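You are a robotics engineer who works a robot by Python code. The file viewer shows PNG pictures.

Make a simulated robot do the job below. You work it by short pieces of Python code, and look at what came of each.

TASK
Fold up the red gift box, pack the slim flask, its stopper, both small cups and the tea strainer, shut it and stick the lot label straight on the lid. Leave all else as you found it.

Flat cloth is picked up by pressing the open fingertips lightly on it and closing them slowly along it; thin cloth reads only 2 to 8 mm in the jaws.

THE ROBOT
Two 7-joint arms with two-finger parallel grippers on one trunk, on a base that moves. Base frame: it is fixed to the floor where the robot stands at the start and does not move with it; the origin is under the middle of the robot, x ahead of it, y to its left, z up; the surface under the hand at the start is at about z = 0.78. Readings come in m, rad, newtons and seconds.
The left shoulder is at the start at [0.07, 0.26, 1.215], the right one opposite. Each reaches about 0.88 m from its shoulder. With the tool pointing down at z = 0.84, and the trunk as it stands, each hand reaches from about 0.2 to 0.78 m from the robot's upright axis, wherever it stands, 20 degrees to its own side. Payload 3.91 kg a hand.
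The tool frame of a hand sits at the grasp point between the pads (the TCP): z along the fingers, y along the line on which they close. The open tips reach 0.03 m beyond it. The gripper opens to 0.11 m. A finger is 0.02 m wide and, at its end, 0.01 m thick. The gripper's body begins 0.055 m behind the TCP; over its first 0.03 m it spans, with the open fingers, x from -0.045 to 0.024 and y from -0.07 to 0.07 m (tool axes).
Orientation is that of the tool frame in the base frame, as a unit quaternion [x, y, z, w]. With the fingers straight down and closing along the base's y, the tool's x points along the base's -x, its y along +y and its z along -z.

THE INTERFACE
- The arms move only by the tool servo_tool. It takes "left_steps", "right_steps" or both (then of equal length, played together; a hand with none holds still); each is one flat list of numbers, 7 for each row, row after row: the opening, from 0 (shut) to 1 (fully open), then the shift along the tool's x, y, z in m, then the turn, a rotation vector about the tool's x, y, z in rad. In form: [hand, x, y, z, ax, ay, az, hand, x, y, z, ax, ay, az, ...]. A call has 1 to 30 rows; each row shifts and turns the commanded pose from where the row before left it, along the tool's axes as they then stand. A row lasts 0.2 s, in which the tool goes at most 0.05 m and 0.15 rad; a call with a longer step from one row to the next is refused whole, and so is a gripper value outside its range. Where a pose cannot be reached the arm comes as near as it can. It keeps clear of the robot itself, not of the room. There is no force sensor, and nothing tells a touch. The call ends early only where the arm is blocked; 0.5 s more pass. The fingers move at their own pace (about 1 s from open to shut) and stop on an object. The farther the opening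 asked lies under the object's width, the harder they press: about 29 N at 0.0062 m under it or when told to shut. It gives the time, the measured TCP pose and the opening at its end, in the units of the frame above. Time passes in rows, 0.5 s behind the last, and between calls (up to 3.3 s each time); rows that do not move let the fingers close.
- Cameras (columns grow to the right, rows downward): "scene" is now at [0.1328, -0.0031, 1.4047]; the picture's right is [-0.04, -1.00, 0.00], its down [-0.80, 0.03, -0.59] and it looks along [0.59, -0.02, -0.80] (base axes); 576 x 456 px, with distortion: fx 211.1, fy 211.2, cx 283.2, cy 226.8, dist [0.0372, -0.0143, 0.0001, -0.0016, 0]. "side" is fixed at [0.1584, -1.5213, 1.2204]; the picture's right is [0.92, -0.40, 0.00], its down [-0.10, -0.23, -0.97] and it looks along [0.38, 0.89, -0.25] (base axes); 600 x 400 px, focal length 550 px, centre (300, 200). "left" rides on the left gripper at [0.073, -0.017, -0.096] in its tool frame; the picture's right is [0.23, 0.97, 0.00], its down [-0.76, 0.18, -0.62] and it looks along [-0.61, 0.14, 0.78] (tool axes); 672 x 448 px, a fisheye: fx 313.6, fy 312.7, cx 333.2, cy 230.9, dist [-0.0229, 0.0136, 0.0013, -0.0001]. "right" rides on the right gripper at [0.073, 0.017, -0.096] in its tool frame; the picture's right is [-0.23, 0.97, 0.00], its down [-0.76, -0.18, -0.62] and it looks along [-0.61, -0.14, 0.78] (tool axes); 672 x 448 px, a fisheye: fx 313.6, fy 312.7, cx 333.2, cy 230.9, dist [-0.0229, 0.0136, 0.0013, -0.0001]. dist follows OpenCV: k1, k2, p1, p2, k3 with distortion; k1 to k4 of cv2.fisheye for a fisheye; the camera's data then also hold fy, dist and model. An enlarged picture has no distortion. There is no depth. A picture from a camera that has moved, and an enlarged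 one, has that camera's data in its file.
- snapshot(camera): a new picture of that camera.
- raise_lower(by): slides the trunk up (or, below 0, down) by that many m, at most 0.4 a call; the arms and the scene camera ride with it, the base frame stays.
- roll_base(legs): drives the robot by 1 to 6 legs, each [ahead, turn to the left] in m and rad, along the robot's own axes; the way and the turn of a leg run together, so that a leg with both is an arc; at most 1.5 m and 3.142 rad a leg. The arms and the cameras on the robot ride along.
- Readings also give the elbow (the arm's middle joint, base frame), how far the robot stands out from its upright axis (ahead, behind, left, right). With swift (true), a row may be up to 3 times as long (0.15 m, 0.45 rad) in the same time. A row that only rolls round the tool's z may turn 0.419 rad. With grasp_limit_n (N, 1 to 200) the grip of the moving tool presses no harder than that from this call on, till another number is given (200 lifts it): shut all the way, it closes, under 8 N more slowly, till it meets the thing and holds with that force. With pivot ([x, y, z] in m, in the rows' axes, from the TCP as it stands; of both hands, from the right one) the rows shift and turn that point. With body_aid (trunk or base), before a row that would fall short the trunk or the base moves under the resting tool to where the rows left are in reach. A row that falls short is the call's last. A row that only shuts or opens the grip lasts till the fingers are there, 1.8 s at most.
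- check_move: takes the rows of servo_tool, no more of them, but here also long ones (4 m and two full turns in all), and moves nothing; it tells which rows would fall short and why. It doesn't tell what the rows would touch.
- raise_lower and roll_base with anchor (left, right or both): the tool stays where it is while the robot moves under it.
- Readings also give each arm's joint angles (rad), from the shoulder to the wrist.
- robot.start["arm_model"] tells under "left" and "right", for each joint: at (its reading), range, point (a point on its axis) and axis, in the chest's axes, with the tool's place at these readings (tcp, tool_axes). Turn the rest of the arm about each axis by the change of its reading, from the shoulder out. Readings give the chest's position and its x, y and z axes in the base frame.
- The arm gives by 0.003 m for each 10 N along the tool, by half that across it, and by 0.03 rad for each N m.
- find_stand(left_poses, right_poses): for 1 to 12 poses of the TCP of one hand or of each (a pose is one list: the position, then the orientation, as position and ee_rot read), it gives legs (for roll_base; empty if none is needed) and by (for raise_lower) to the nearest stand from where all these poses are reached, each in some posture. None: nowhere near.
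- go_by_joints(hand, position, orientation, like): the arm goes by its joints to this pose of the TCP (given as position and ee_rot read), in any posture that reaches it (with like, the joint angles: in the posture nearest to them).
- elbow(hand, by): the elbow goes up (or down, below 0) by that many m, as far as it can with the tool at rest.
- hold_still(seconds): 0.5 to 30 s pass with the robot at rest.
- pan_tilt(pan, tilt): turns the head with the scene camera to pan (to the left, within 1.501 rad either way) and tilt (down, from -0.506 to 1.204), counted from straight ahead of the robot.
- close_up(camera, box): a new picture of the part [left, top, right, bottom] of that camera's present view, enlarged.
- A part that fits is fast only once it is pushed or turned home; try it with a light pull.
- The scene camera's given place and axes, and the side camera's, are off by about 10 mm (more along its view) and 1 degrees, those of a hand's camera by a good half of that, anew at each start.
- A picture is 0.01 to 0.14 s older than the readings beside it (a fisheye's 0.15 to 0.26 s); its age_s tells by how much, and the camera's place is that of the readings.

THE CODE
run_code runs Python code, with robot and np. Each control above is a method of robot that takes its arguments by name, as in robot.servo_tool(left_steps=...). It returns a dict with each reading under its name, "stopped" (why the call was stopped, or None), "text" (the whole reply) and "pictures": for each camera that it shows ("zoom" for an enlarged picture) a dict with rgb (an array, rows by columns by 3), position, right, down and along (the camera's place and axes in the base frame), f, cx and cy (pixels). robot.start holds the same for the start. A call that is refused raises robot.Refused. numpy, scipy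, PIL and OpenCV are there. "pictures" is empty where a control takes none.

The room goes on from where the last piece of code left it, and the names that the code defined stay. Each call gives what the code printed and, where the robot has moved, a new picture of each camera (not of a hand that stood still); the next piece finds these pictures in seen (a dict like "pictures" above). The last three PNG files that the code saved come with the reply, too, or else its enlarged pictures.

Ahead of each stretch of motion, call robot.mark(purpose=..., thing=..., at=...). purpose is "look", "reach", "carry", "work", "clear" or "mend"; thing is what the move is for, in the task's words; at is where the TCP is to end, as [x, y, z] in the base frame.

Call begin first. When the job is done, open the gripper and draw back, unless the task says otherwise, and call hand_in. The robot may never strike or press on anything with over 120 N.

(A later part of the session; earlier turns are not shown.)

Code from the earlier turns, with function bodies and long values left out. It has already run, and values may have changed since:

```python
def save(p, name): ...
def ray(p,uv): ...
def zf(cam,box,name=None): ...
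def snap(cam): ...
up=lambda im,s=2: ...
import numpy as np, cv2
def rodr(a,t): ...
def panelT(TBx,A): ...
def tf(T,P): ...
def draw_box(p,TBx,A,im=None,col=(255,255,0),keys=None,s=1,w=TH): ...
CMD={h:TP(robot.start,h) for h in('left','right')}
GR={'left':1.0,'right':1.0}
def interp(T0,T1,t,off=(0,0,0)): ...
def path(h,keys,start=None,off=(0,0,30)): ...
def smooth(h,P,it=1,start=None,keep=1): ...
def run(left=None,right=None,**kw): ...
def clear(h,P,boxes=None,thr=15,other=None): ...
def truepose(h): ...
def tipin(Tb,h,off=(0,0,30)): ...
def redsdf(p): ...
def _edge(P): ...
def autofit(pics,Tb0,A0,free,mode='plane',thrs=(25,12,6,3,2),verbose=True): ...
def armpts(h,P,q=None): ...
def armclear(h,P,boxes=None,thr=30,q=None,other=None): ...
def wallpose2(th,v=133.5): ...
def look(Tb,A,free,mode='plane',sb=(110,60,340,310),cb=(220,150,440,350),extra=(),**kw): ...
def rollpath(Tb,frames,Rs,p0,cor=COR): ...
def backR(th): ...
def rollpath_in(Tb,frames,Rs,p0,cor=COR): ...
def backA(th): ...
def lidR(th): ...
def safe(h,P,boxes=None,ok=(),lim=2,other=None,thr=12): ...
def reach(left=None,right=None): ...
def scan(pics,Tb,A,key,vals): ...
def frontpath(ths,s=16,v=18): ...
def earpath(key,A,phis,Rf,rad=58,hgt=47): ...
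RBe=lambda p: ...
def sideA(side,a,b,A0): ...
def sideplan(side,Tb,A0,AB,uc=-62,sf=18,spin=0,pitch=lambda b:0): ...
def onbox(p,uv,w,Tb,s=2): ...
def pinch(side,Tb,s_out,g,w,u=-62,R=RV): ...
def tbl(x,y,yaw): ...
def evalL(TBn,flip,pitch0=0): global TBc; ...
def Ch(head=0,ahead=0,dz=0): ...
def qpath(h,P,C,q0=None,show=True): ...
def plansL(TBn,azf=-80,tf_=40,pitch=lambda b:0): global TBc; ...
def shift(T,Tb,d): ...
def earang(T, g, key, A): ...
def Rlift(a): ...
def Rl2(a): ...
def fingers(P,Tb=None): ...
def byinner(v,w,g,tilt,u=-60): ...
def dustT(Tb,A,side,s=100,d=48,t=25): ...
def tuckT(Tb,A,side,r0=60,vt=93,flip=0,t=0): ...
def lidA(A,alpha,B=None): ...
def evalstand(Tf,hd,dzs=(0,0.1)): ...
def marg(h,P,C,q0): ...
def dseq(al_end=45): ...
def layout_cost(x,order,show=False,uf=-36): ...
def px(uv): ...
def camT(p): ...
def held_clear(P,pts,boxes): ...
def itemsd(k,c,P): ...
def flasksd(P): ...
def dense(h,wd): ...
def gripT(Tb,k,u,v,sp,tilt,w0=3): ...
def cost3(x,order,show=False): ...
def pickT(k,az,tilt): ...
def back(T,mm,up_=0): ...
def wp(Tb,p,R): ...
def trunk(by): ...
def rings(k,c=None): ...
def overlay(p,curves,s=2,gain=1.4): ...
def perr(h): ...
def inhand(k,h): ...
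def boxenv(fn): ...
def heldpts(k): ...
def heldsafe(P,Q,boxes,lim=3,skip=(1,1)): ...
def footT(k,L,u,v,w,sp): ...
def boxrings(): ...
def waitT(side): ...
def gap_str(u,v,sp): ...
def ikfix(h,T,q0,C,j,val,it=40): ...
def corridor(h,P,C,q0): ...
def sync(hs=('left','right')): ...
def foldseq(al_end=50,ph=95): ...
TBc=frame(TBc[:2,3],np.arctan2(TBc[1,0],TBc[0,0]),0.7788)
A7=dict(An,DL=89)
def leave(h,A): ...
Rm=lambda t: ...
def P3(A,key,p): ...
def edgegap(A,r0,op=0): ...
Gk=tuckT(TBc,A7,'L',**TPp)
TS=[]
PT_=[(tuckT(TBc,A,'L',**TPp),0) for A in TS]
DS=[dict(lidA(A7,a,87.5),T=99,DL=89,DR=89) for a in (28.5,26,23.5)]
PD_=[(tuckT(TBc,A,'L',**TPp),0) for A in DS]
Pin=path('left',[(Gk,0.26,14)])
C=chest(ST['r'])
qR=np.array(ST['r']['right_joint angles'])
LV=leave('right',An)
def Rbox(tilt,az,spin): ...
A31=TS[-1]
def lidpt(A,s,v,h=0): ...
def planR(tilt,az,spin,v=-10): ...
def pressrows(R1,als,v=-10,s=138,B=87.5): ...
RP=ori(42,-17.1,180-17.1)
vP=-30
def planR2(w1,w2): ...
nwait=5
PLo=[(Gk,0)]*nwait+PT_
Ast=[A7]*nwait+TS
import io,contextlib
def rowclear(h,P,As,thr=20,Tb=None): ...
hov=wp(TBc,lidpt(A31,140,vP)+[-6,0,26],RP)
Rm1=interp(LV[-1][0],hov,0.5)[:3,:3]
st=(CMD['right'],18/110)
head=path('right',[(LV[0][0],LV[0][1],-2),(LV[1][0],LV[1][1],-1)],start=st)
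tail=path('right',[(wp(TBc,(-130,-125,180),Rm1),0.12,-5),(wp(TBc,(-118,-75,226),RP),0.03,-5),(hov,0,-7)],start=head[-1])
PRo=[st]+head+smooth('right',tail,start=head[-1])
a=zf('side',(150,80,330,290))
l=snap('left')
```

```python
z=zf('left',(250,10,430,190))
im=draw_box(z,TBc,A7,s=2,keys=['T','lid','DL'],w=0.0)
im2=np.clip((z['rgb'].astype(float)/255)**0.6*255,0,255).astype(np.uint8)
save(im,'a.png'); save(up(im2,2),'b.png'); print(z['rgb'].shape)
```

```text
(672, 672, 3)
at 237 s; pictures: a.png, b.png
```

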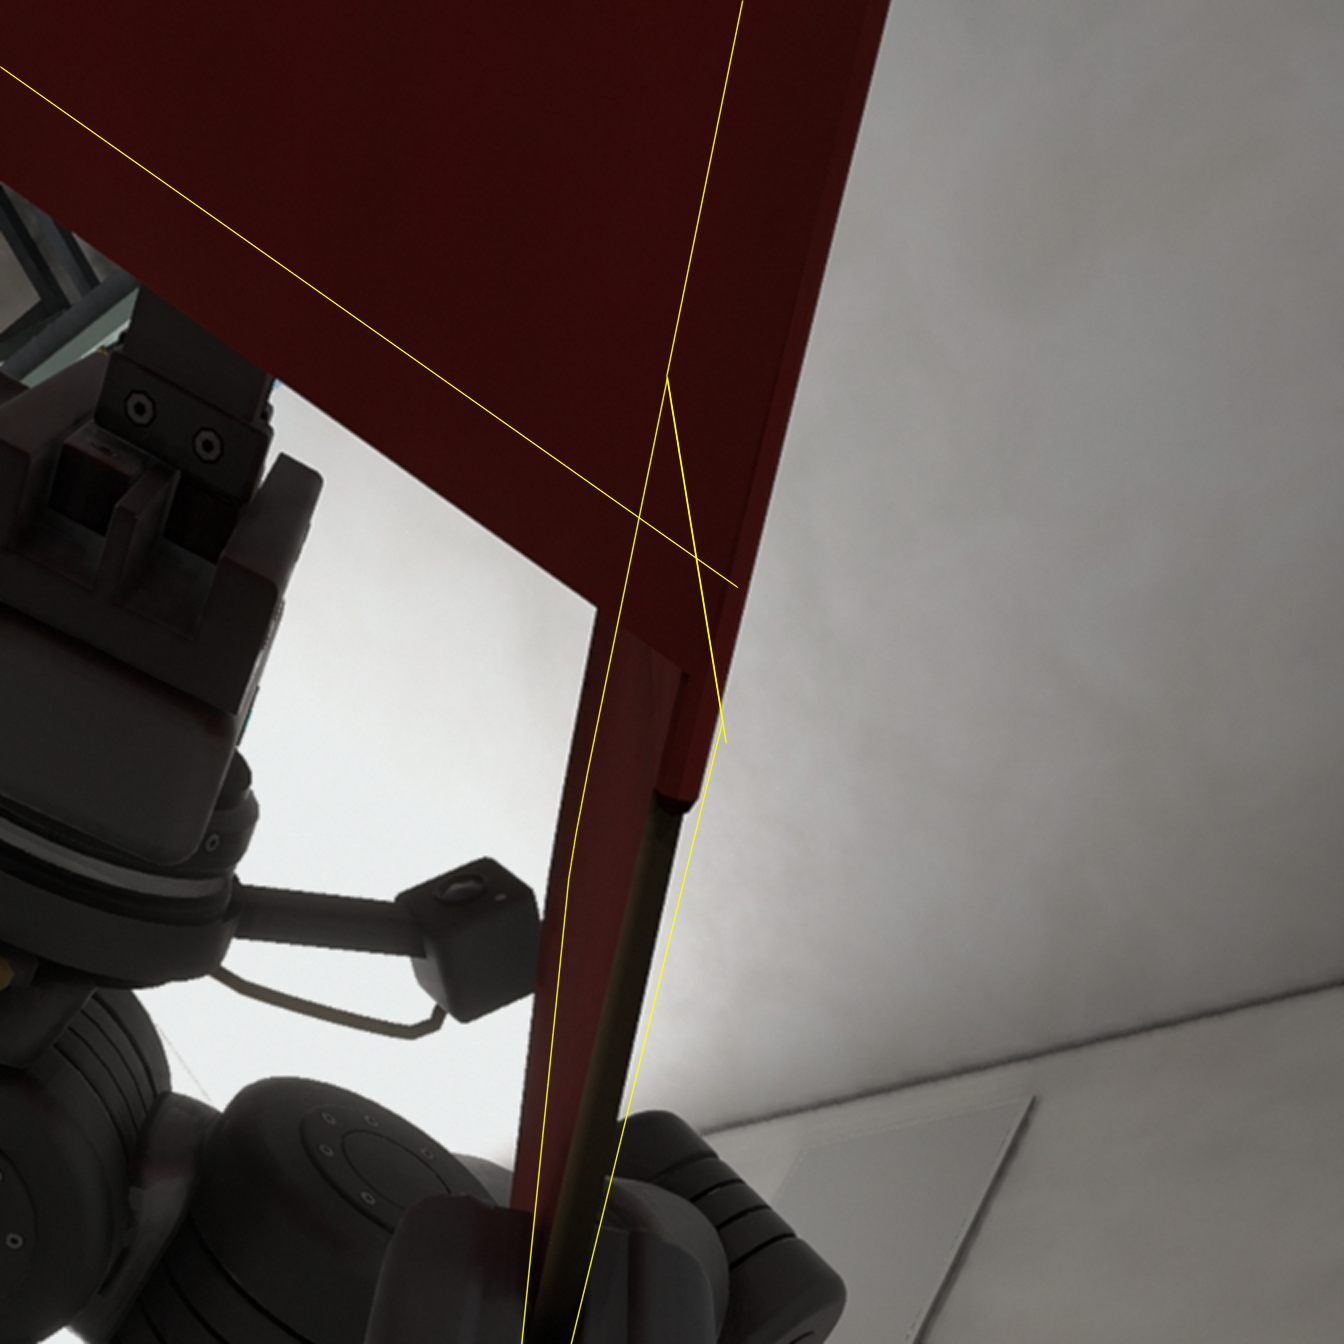

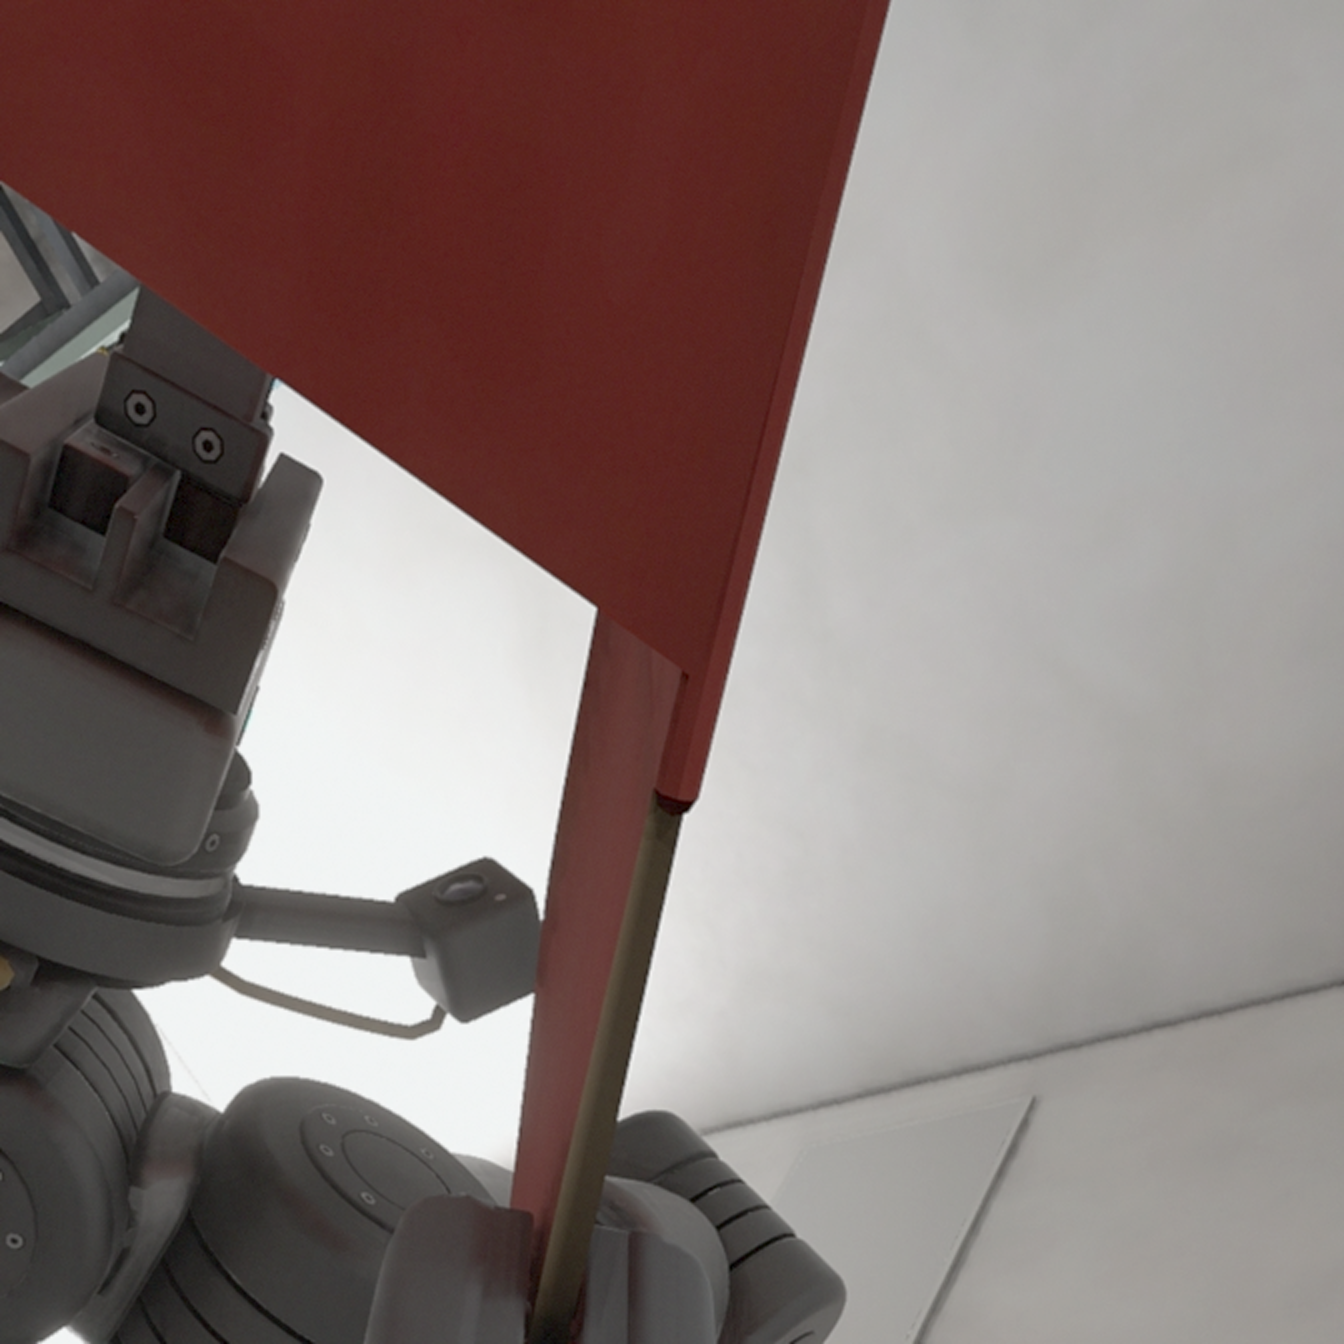

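```python
Tt=truepose('left'); Ti=np.linalg.inv(Tt)
def ontool(p,uv,axis,val,Ti=None,h='left'):
    Ti=np.linalg.inv(truepose(h)) if Ti is None else Ti
    o=tf(Ti,np.array(p['position']))*1e3; d=Ti[:3,:3]@np.array(ray(p,px(uv))).reshape(-1)[:3]
    t=(val-o[axis])/d[axis]; return o+t*d
print('cam',np.round(tf(Ti,np.array(z['position']))*1e3,1))
for nm,uv,ax,val in [('lid corner',(690,799),2,6.5),('flap root',(688,675),2,6.5),('flap edge a',(0,180),2,6.5),('flap edge b',(596,607),2,6.5),('finger edge tip',(470,1197),2,30),('finger R top',(610,1230),0,10),('tuck edge in finger',(560,1290),0,10),('tuck edge in finger2',(540,1335),0,10)]:
    print(nm,np.round(ontool(z,uv,ax,val),1))
for key,p in [('lid',(321.5,123.5,1.5)),('T',(321.5,117,1.5)),('DL',(314,122,0)),('DL',(290,194,0))]:
    print(key,p,np.round(tf(Ti,tf(panelT(TBc,A7)[key],np.array(p)/1e3))*1e3,1))
```

```text
cam [ 73.1  -8.4 -93.9]
lid corner [47.8  0.4  6.5]
flap root [53.7 -1.2  6.5]
flap edge a [ 66.5 -36.4   6.5]
flap edge b [55.7 -6.6  6.5]
finger edge tip [ 9.8 -7.1 30. ]
finger R top [10.   4.  28.9]
tuck edge in finger [10.   0.4 18.1]
tuck edge in finger2 [10.  -0.8 11.4]
lid (321.5, 123.5, 1.5) [50.7  0.1  6.1]
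T (321.5, 117, 1.5) [50.7  0.1 12.6]
DL (314, 122, 0) [58.2  0.2  6.2]
DL (290, 194, 0) [ 82.4 -71.8   5.3]
at 237 s; pictures: none, as the robot has not moved
```

```python
tail=path('right',[(wp(TBc,(-131,-125,180),Rm1),0.12,-5),(wp(TBc,(-123,-78,227),RP),0.03,-5),(hov,0,-7)],start=head[-1])
PRo=[st]+head+smooth('right',tail,start=head[-1])
PLo=[(CMD['left'],0)]*nwait+PT_
reach(PLo,PRo)
robot.mark(purpose='work',thing='tuck flap of the red gift box',at=[float(x) for x in PT_[-1][0][:3,3]])
r=run(PLo,PRo)
print(np.round(perr('left')*1e3,1),np.round(tipin(TBc,'left'),1),np.round(tipin(TBc,'right'),1))
a=zf('side',(165,110,285,255)); l=snap('left'); b=zf('scene',(215,190,365,310))
save(draw_box(a,TBc,A31,s=2),'a.png'); save(draw_box(b,TBc,A31,s=2),'b.png'); save(draw_box(l,TBc,A31,s=2),'c.png')
```

```text
21 rows: every row is in reach
t=241.8 stopped=None chest z 1.374
 left pos [ 0.5071 -0.0257  0.9011] err(mm) [-0.5  1.   2.4] rot(deg) [-0.   0.4 -0.1] w 0.0020 q [ 0.71  0.52 -1.46  0.97 -0.22  1.11 -2.19] elbow [0.41 0.32 1.11]
 right pos [ 0.4705 -0.184   0.9793] err(mm) [ 1.2 -1.6 -3.6] rot(deg) [-0.3 -0.1  0.2] w 0.0000 q [ 0.55  0.17 -0.93  1.85 -1.   -1.63 -1.2 ] elbow [ 0.18 -0.37  1.06]
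[-0.2  1.  -0.4] [-70.1 100.9 119.6] [-40.4 -31.1 177.7]
at 242 s; pictures: scene, right, left, side, a.png, b.png, c.png
```

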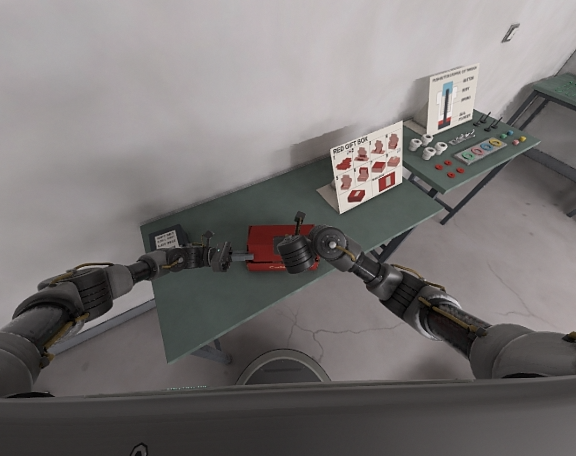

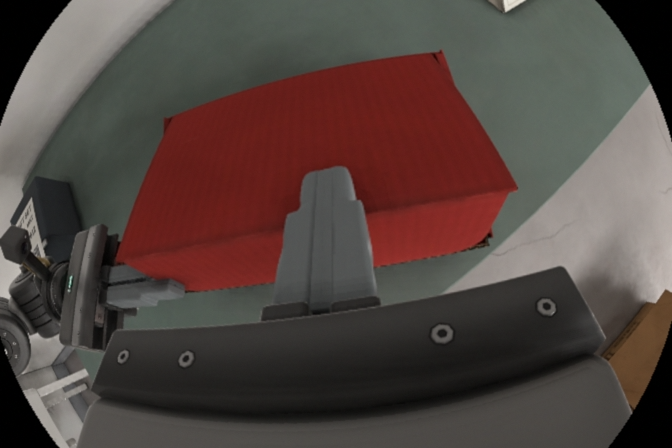

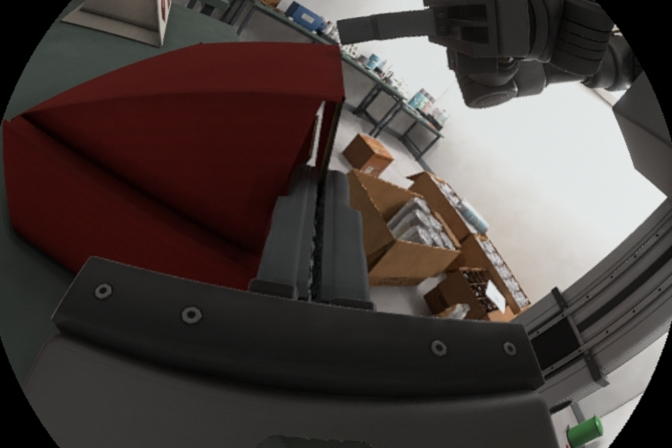

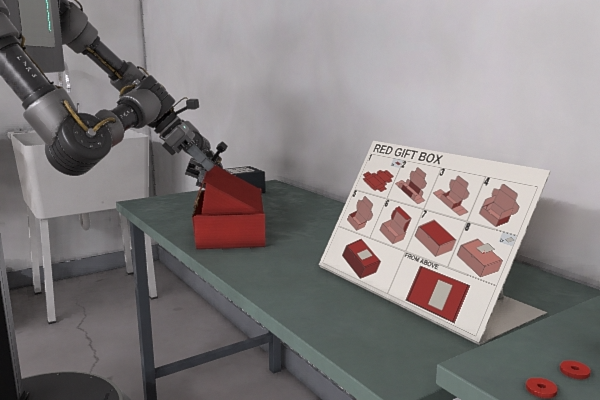

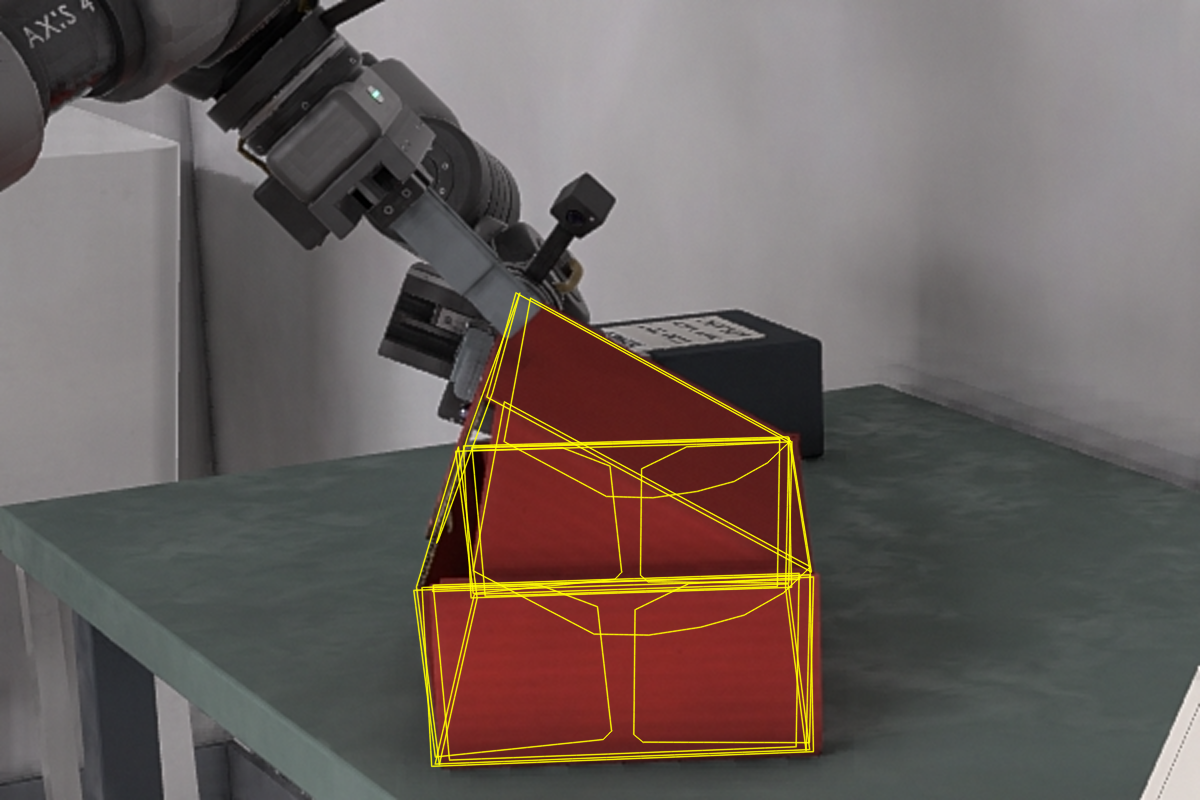

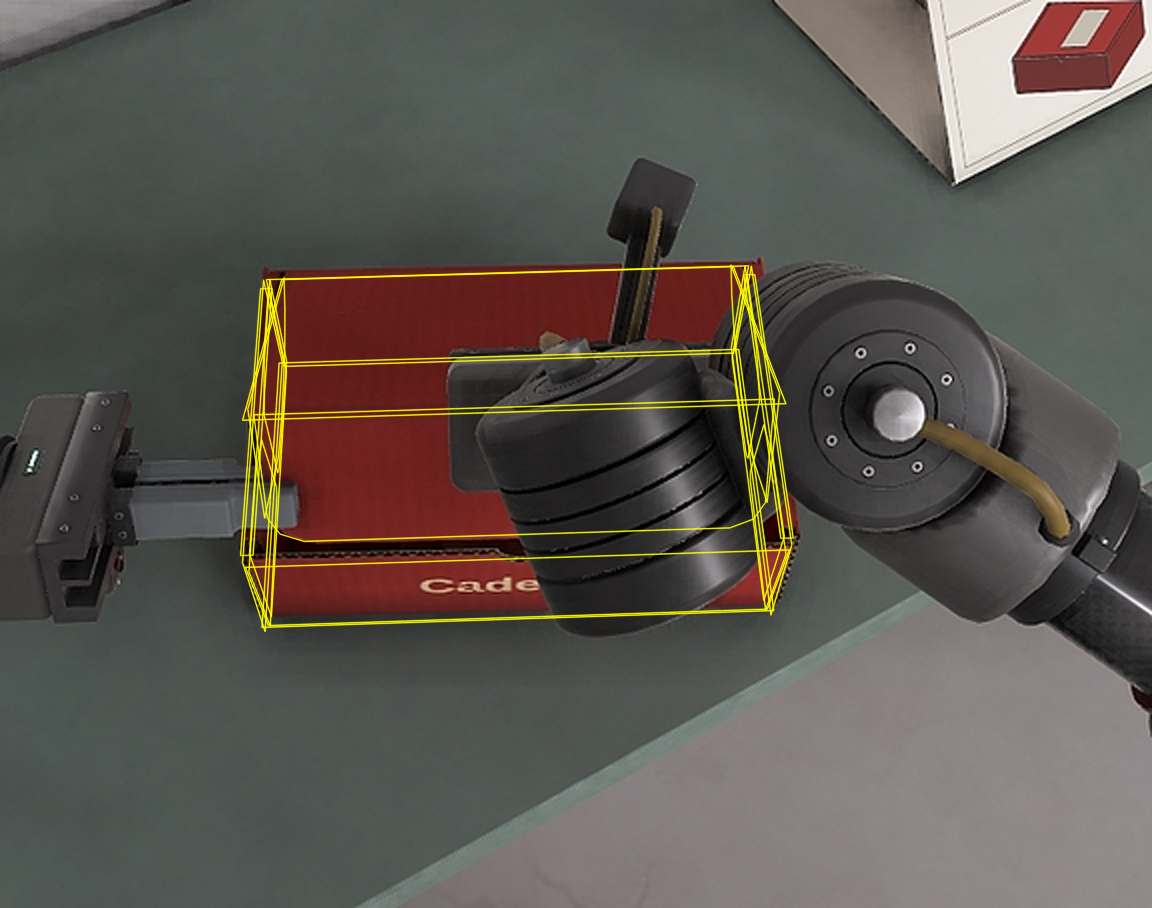

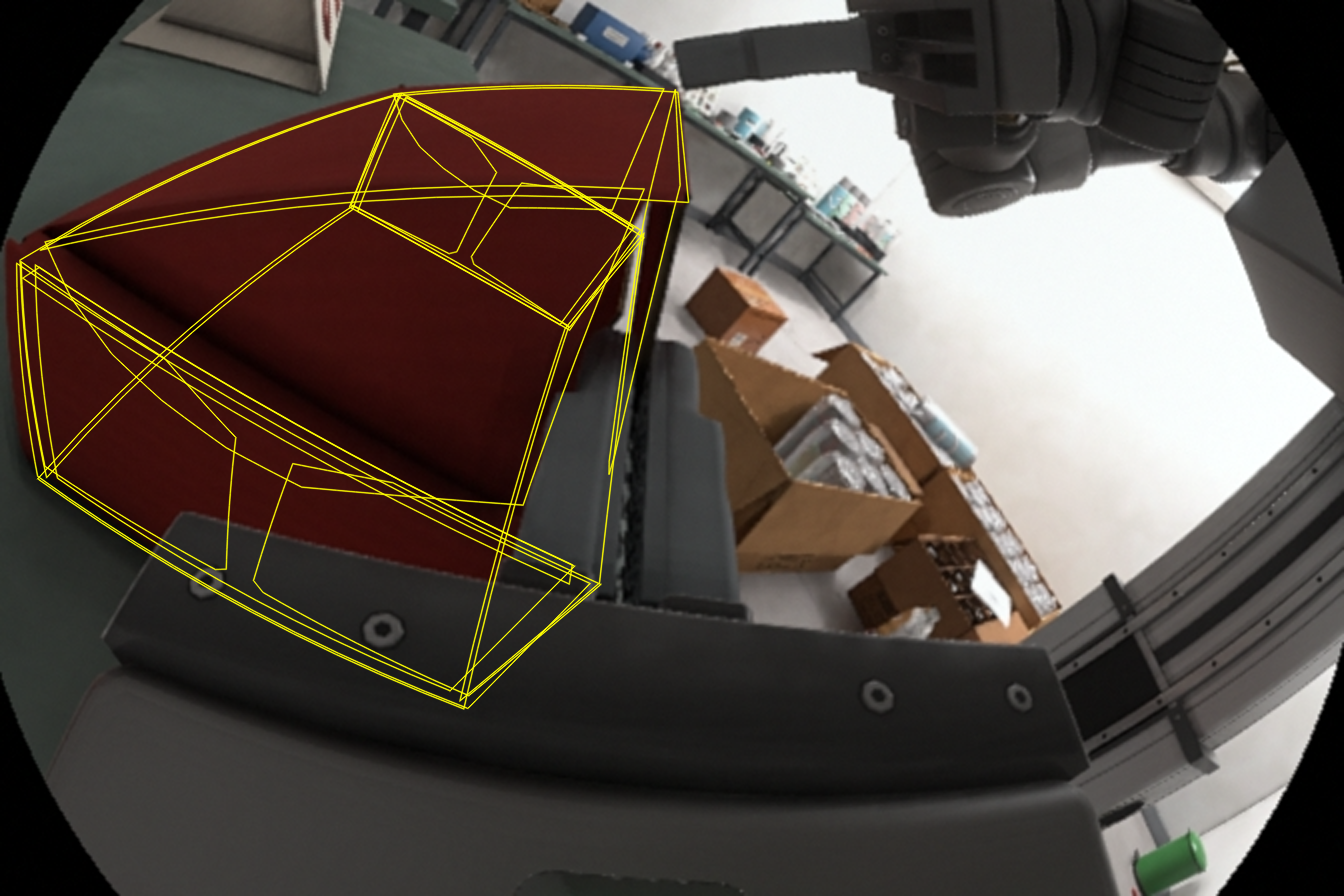

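```python
rr=snap('right')
Tn,Af=autofit([a,b],TBc,A31,['B','lid','F','T'],'plane',thrs=(12,6,3,2))
print(np.round(tf(np.linalg.inv(TBc),Tn[:3,3])*1e3,1),{k:round(float(Af[k]),1) for k in ('B','lid','F','T')})
z1=zf('side',(185,165,235,235)); z2=zf('right',(380,150,540,290))
g=lambda p,ga=0.6: np.clip((p['rgb'].astype(float)/255)**ga*255,0,255).astype(np.uint8)
save(up(g(z1),2),'a.png'); save(up(g(z2),2),'b.png'); save(draw_box(a,Tn,Af,s=2),'c.png')
```

```text
n 366 rms 0.77 table frame [166.9  -4.4 778.8] ypr [-28.19   0.     0.  ] {'B': 91.5, 'lid': 58.4, 'F': 84.4, 'FR': 90.0, 'BR': 90.0, 'SR': 90.0, 'MR': 90.0, 'IR': 90.0, 'FL': 90.0, 'BL': 90.0, 'SL': 90.0, 'ML': 90.0, 'IL': 90.0, 'DL': 89.0, 'DR': 89.0, 'T': 99.5}
[ 6.4 -1.7  0. ] {'B': 91.5, 'lid': 58.4, 'F': 84.4, 'T': 99.5}
at 242 s; pictures: a.png, b.png, c.png
```

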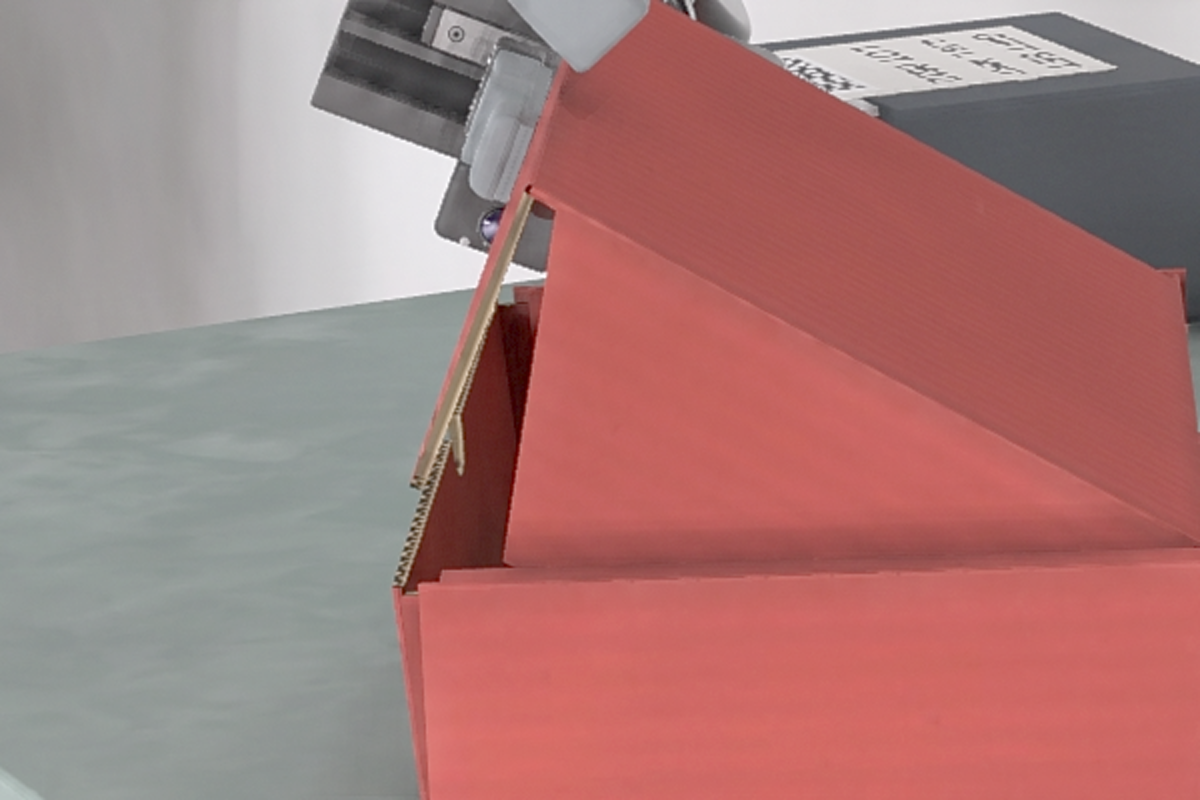

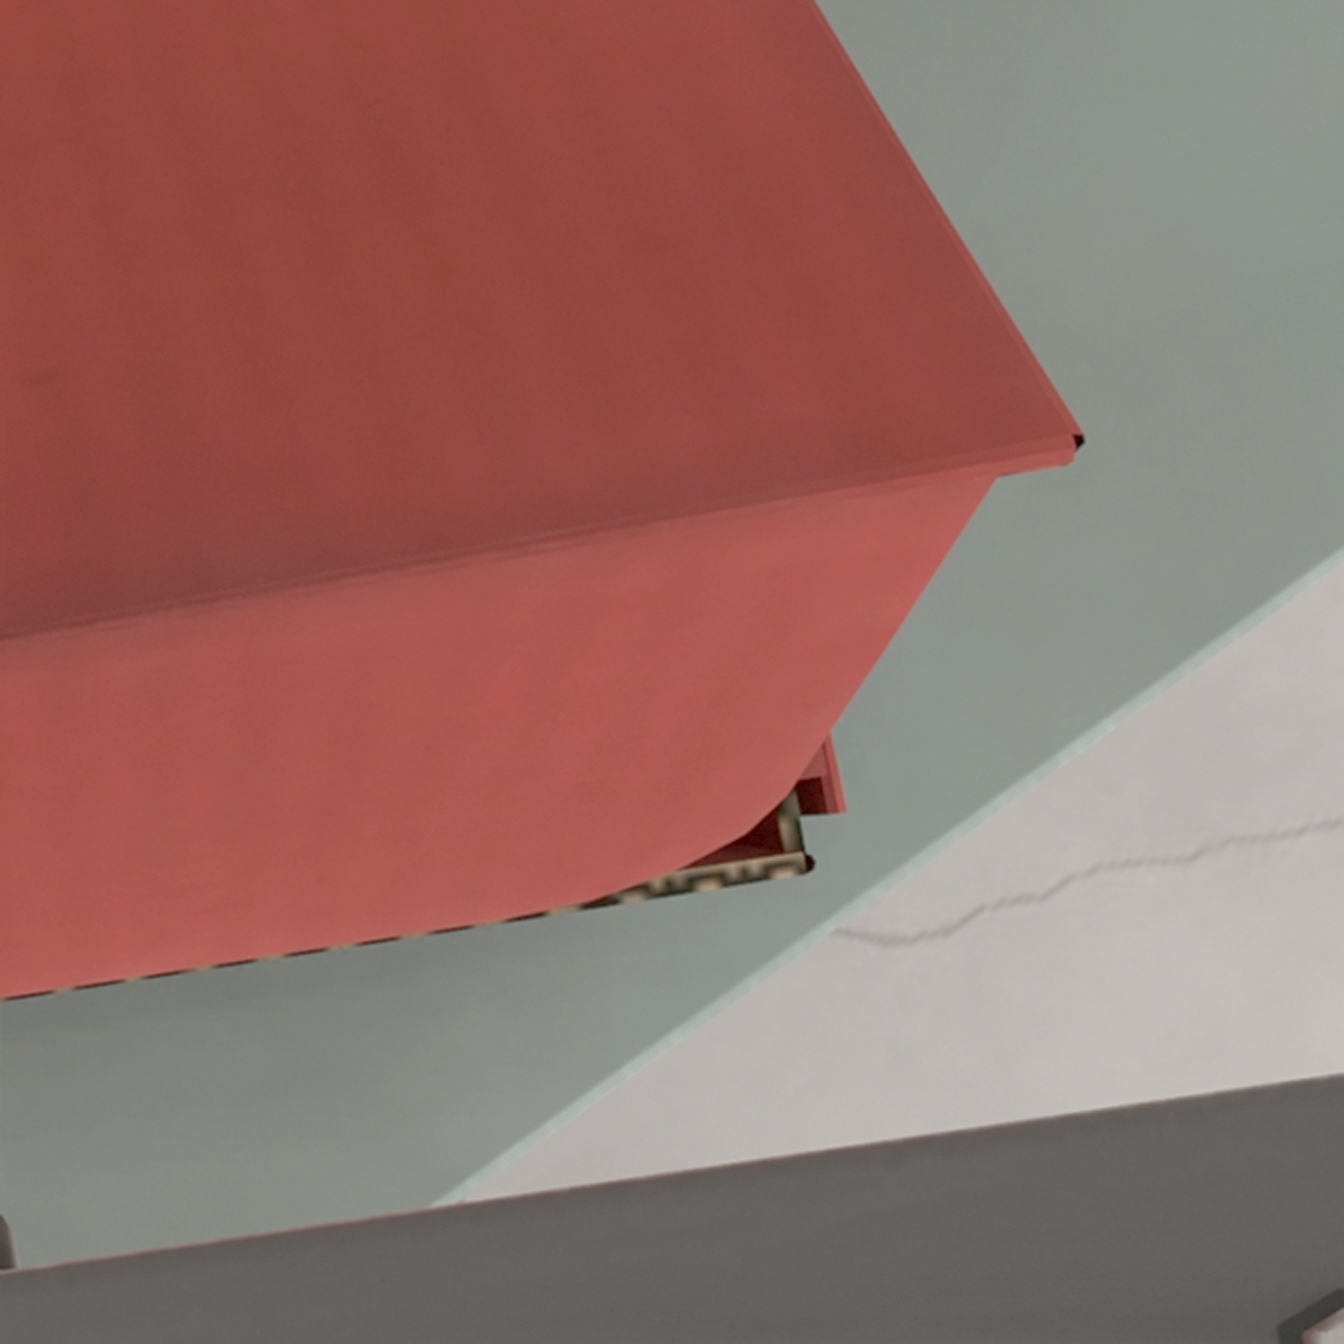

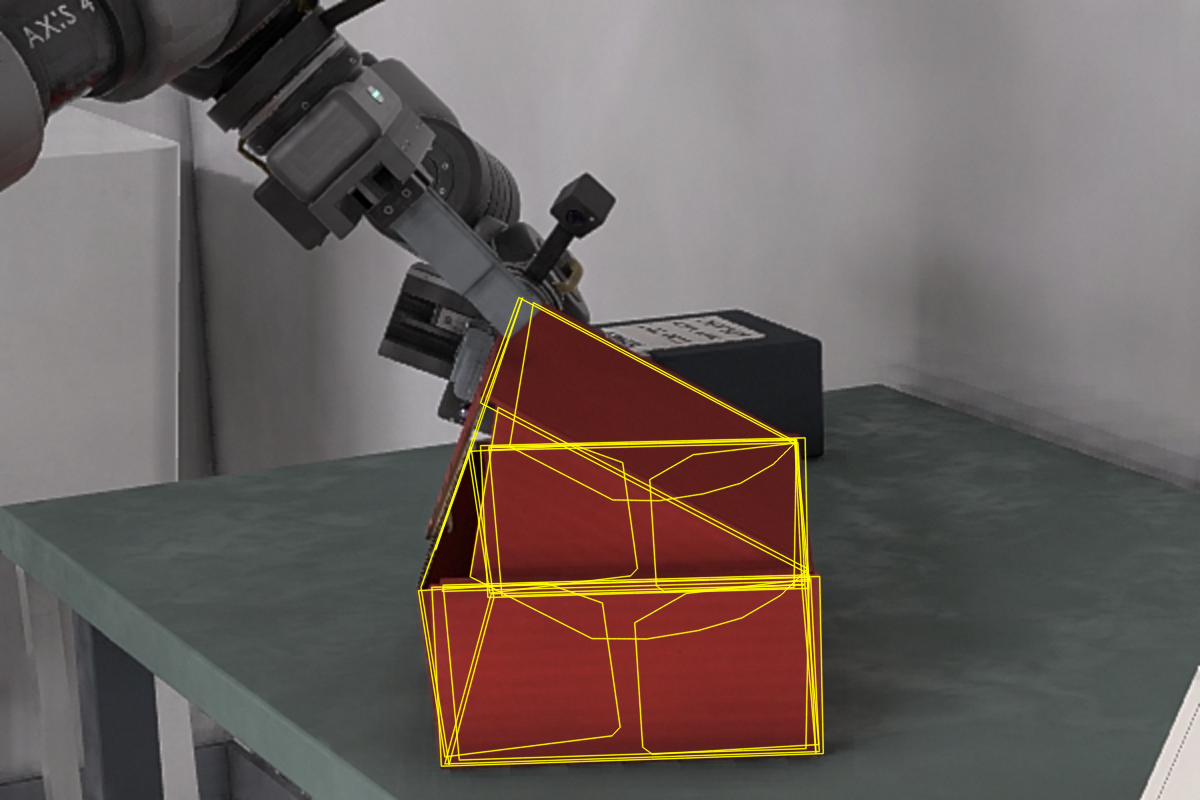

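```python
z=zf('left',(255,90,385,240))
save(up(g(z,0.45),2),'a.png')
z3=zf('scene',(232,235,282,280)); save(up(g(z3,0.6),2),'b.png')
z4=zf('right',(95,230,215,320)); save(up(g(z4,0.6),2),'c.png')
```

```text
at 242 s; pictures: a.png, b.png, c.png
```

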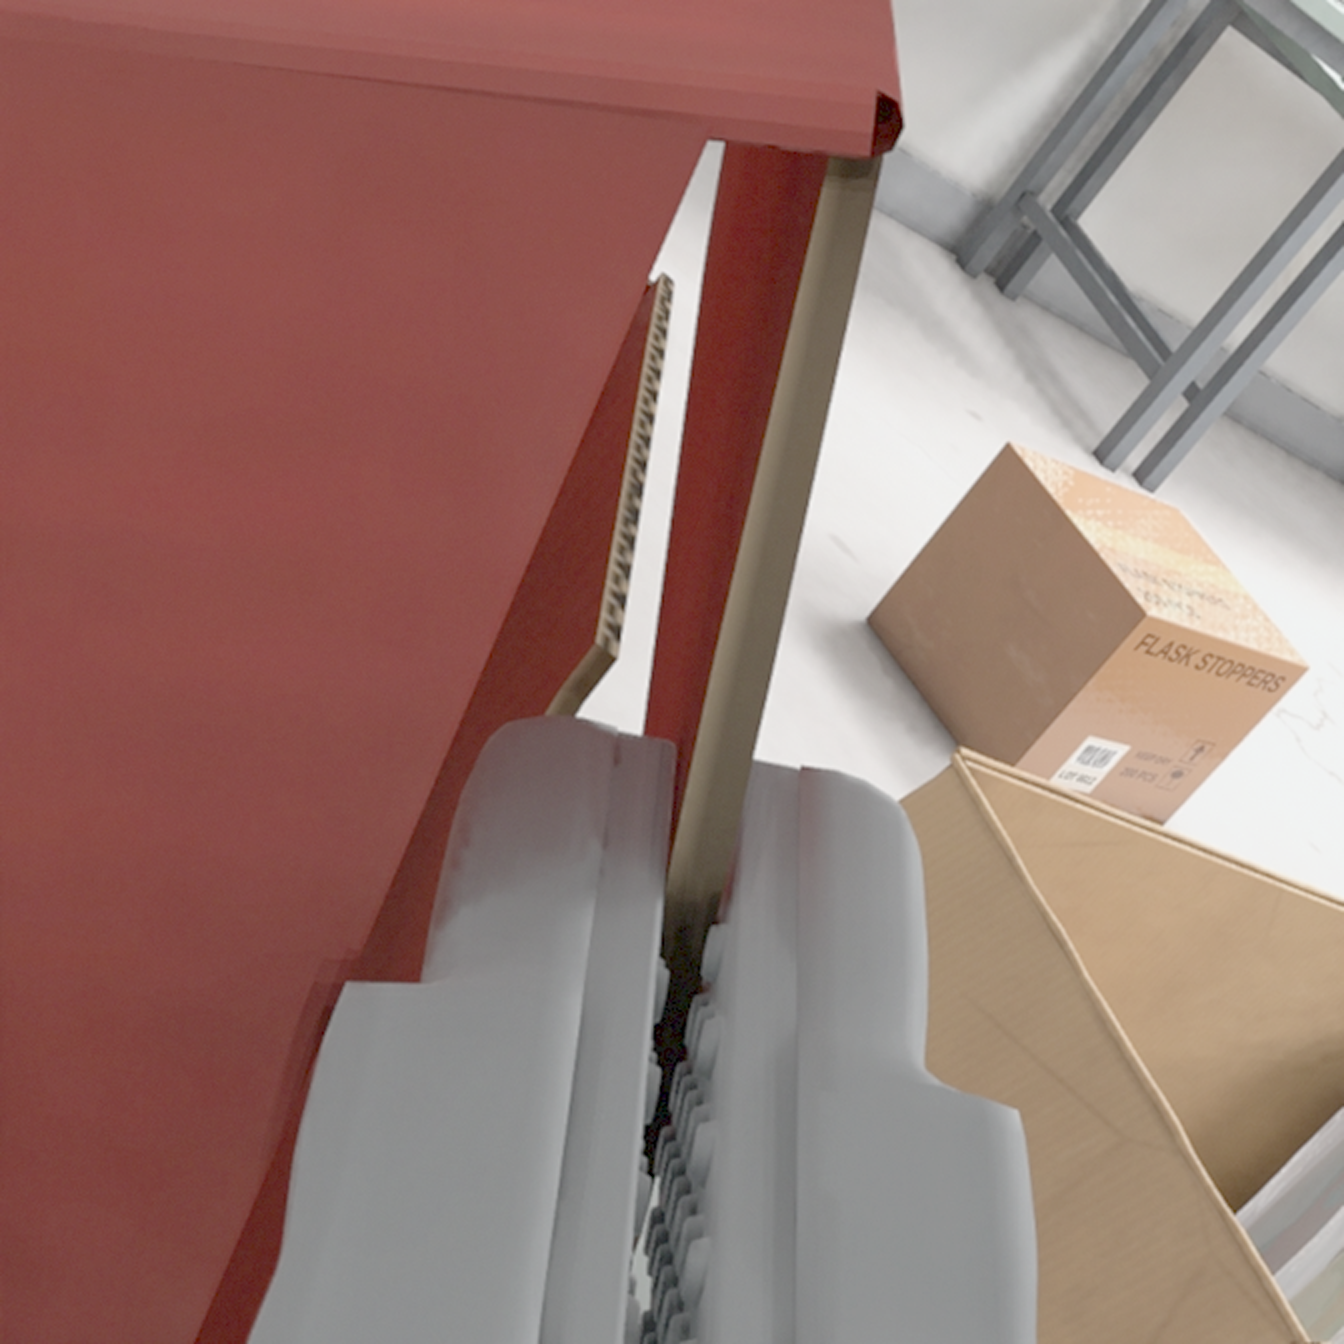

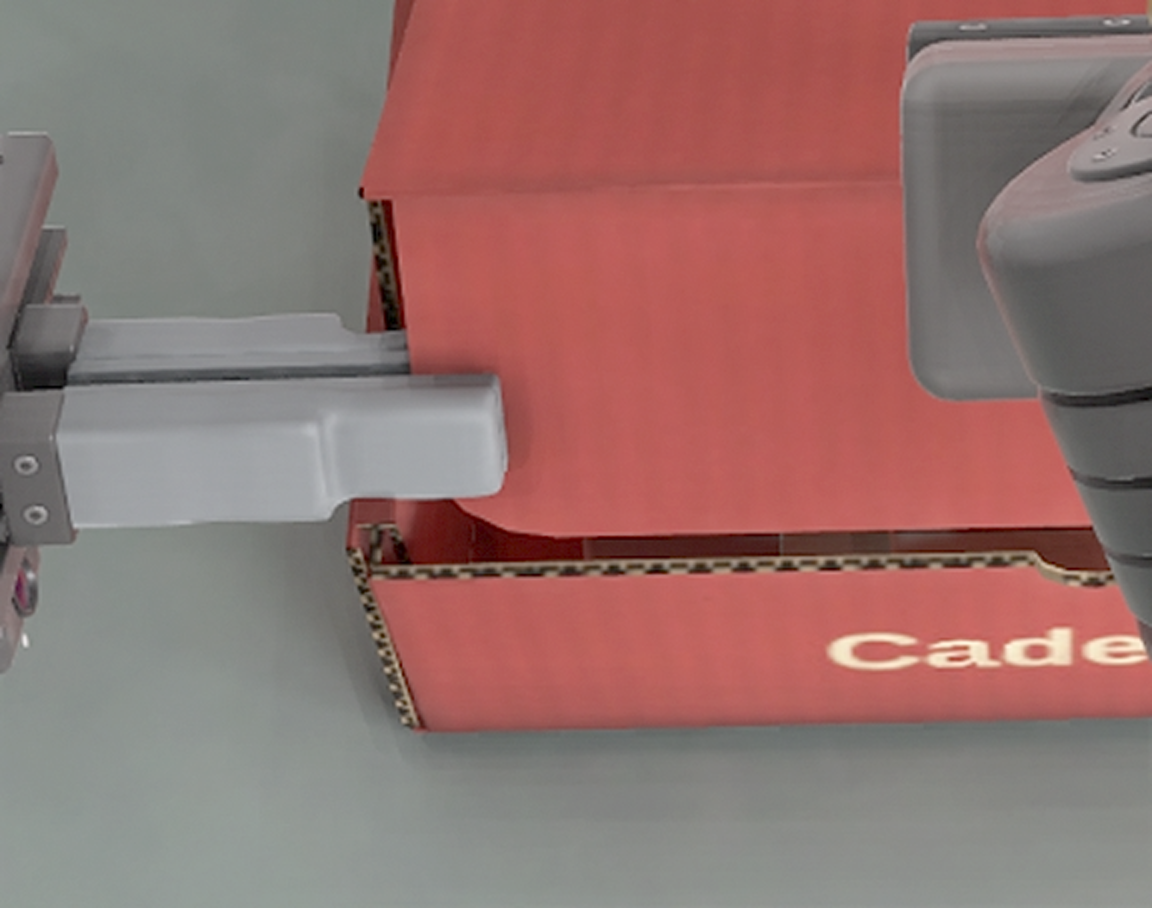

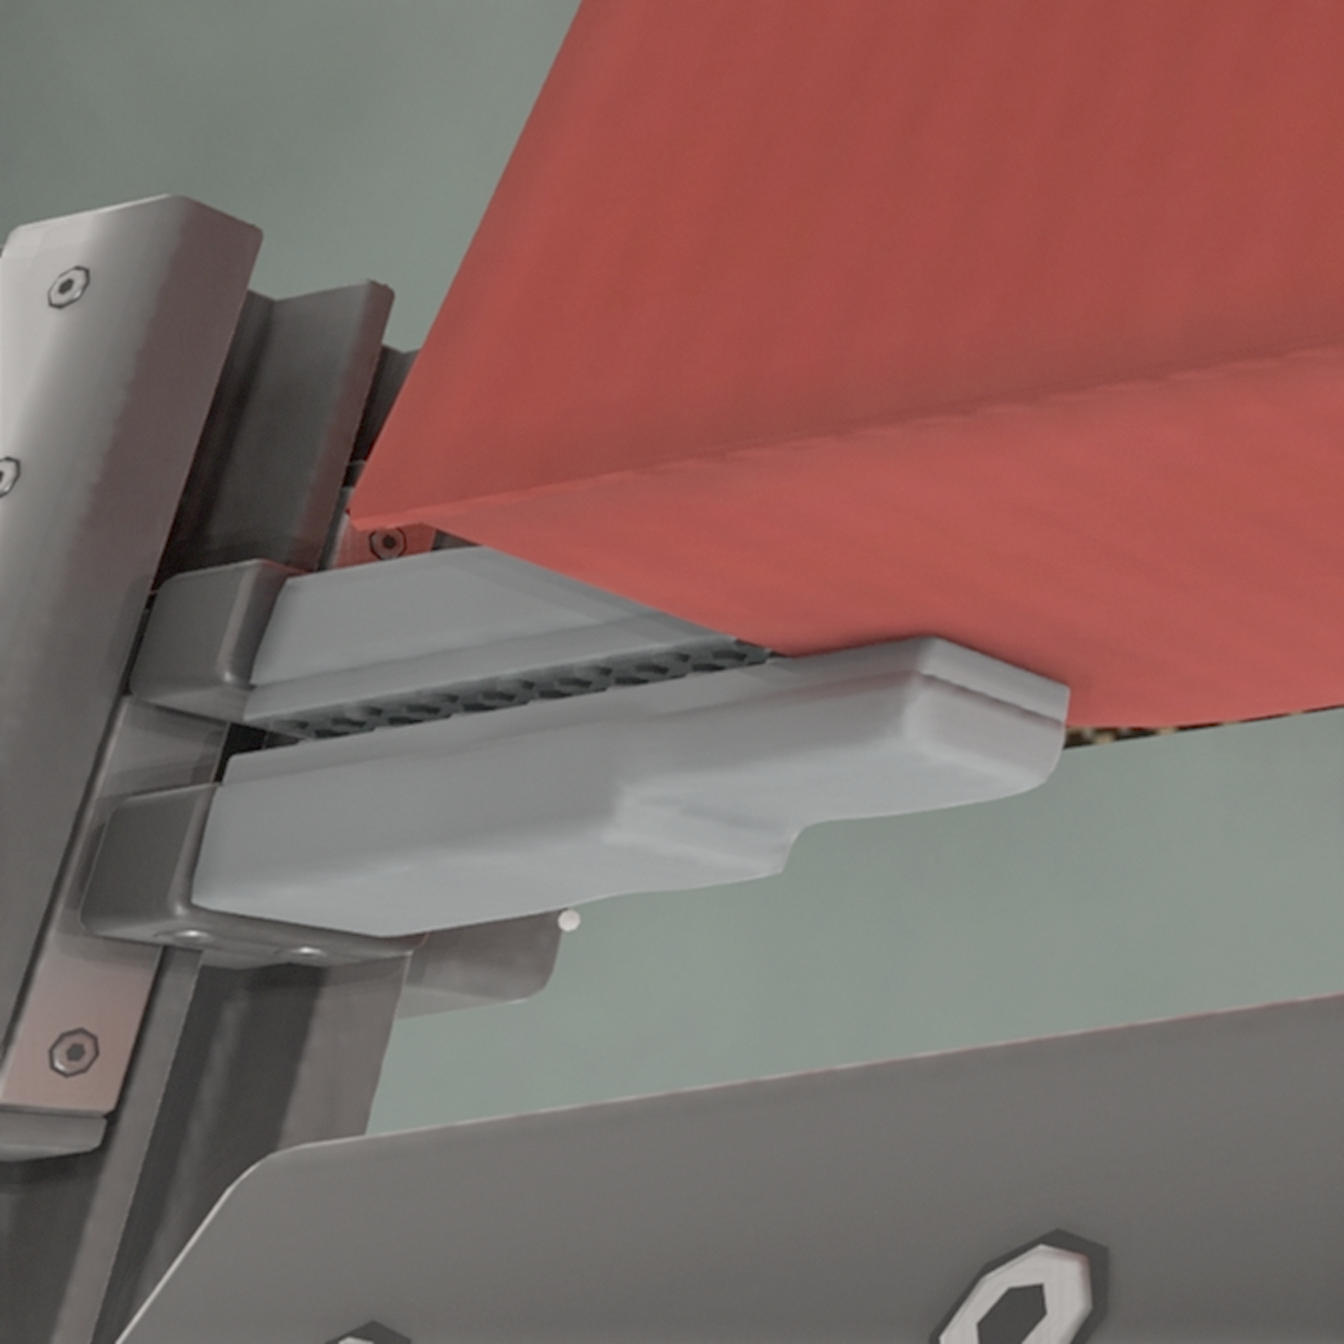

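```python
TBo=TBc.copy()
TBc=Tn.copy(); TBc[:3,3]-=TBo[:3,:3]@np.array([0.001,0,0]); Ac=dict(Af)
def tuckmove(T0,dphi,dal,Tb=None):
    Tb=TBc if Tb is None else Tb
    vb=Tb[:3,1]; cre=tf(T0,[0.0478,-0.001,0.0]); hin=tf(panelT(Tb,Ac)['lid'],np.array([162.3,0,1.5])/1e3)
    def rot(pt,deg):
        R=rodr(vb,np.radians(deg)); M=np.eye(4); M[:3,:3]=R; M[:3,3]=pt-R@pt; return M
    return rot(hin,dal)@rot(cre,-dphi)@T0
T0=CMD['left'].copy(); tipT_=np.array([-0.028,0.001,0.03])
for dp,da in [(0,0),(3.3,0),(3.3,-1.3),(3.3,-6)]:
    T=tuckmove(T0,dp,da); print(dp,da,'tuck tip',np.round(tf(np.linalg.inv(TBc),tf(T,tipT_))*1e3,1))
Pa=[(tuckmove(T0,1.9,-0.5),0),(tuckmove(T0,3.3,-1.3),0)]
d0=tf(np.linalg.inv(TBc),tf(T0,tipT_))*1e3; d1=tf(np.linalg.inv(TBc),tf(Pa[-1][0],tipT_))*1e3
assert 3<d1[0]-d0[0]<5.5 and -7<d1[2]-d0[2]<-3
robot.mark(purpose='work',thing='tuck flap of the red gift box',at=[float(x) for x in Pa[-1][0][:3,3]])
r=run(Pa,None)
z1=zf('side',(185,165,235,235)); z=zf('left',(255,90,385,240)); z2=zf('right',(380,150,540,290))
save(up(g(z1),2),'a.png'); save(up(g(z,0.45),2),'b.png'); save(up(g(z2),2),'c.png')
```

```text
0 0 tuck tip [-88.1 100.2  94.3]
3.3 0 tuck tip [-84.1 100.2  92.7]
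3.3 -1.3 tuck tip [-84.3 100.2  89. ]
3.3 -6 tuck tip [-84.3 100.2  75.6]
t=242.5 stopped=None chest z 1.373
 left pos [ 0.51   -0.0277  0.8954] err(mm) [ 0.8 -0.4  1.2] rot(deg) [-0.1  0.4 -0.2] w 0.0020 q [ 0.71  0.5  -1.48  0.94 -0.19  1.13 -2.24] elbow [0.41 0.31 1.12]
 right pos [ 0.4704 -0.1841  0.9795] err(mm) [ 1.1 -1.7 -3.4] rot(deg) [-0.2 -0.2  0.3] w 0.0000 q [ 0.55  0.17 -0.93  1.85 -1.   -1.63 -1.21] elbow [ 0.18 -0.37  1.06]
at 242 s; pictures: scene, left, side, a.png, b.png, c.png
```

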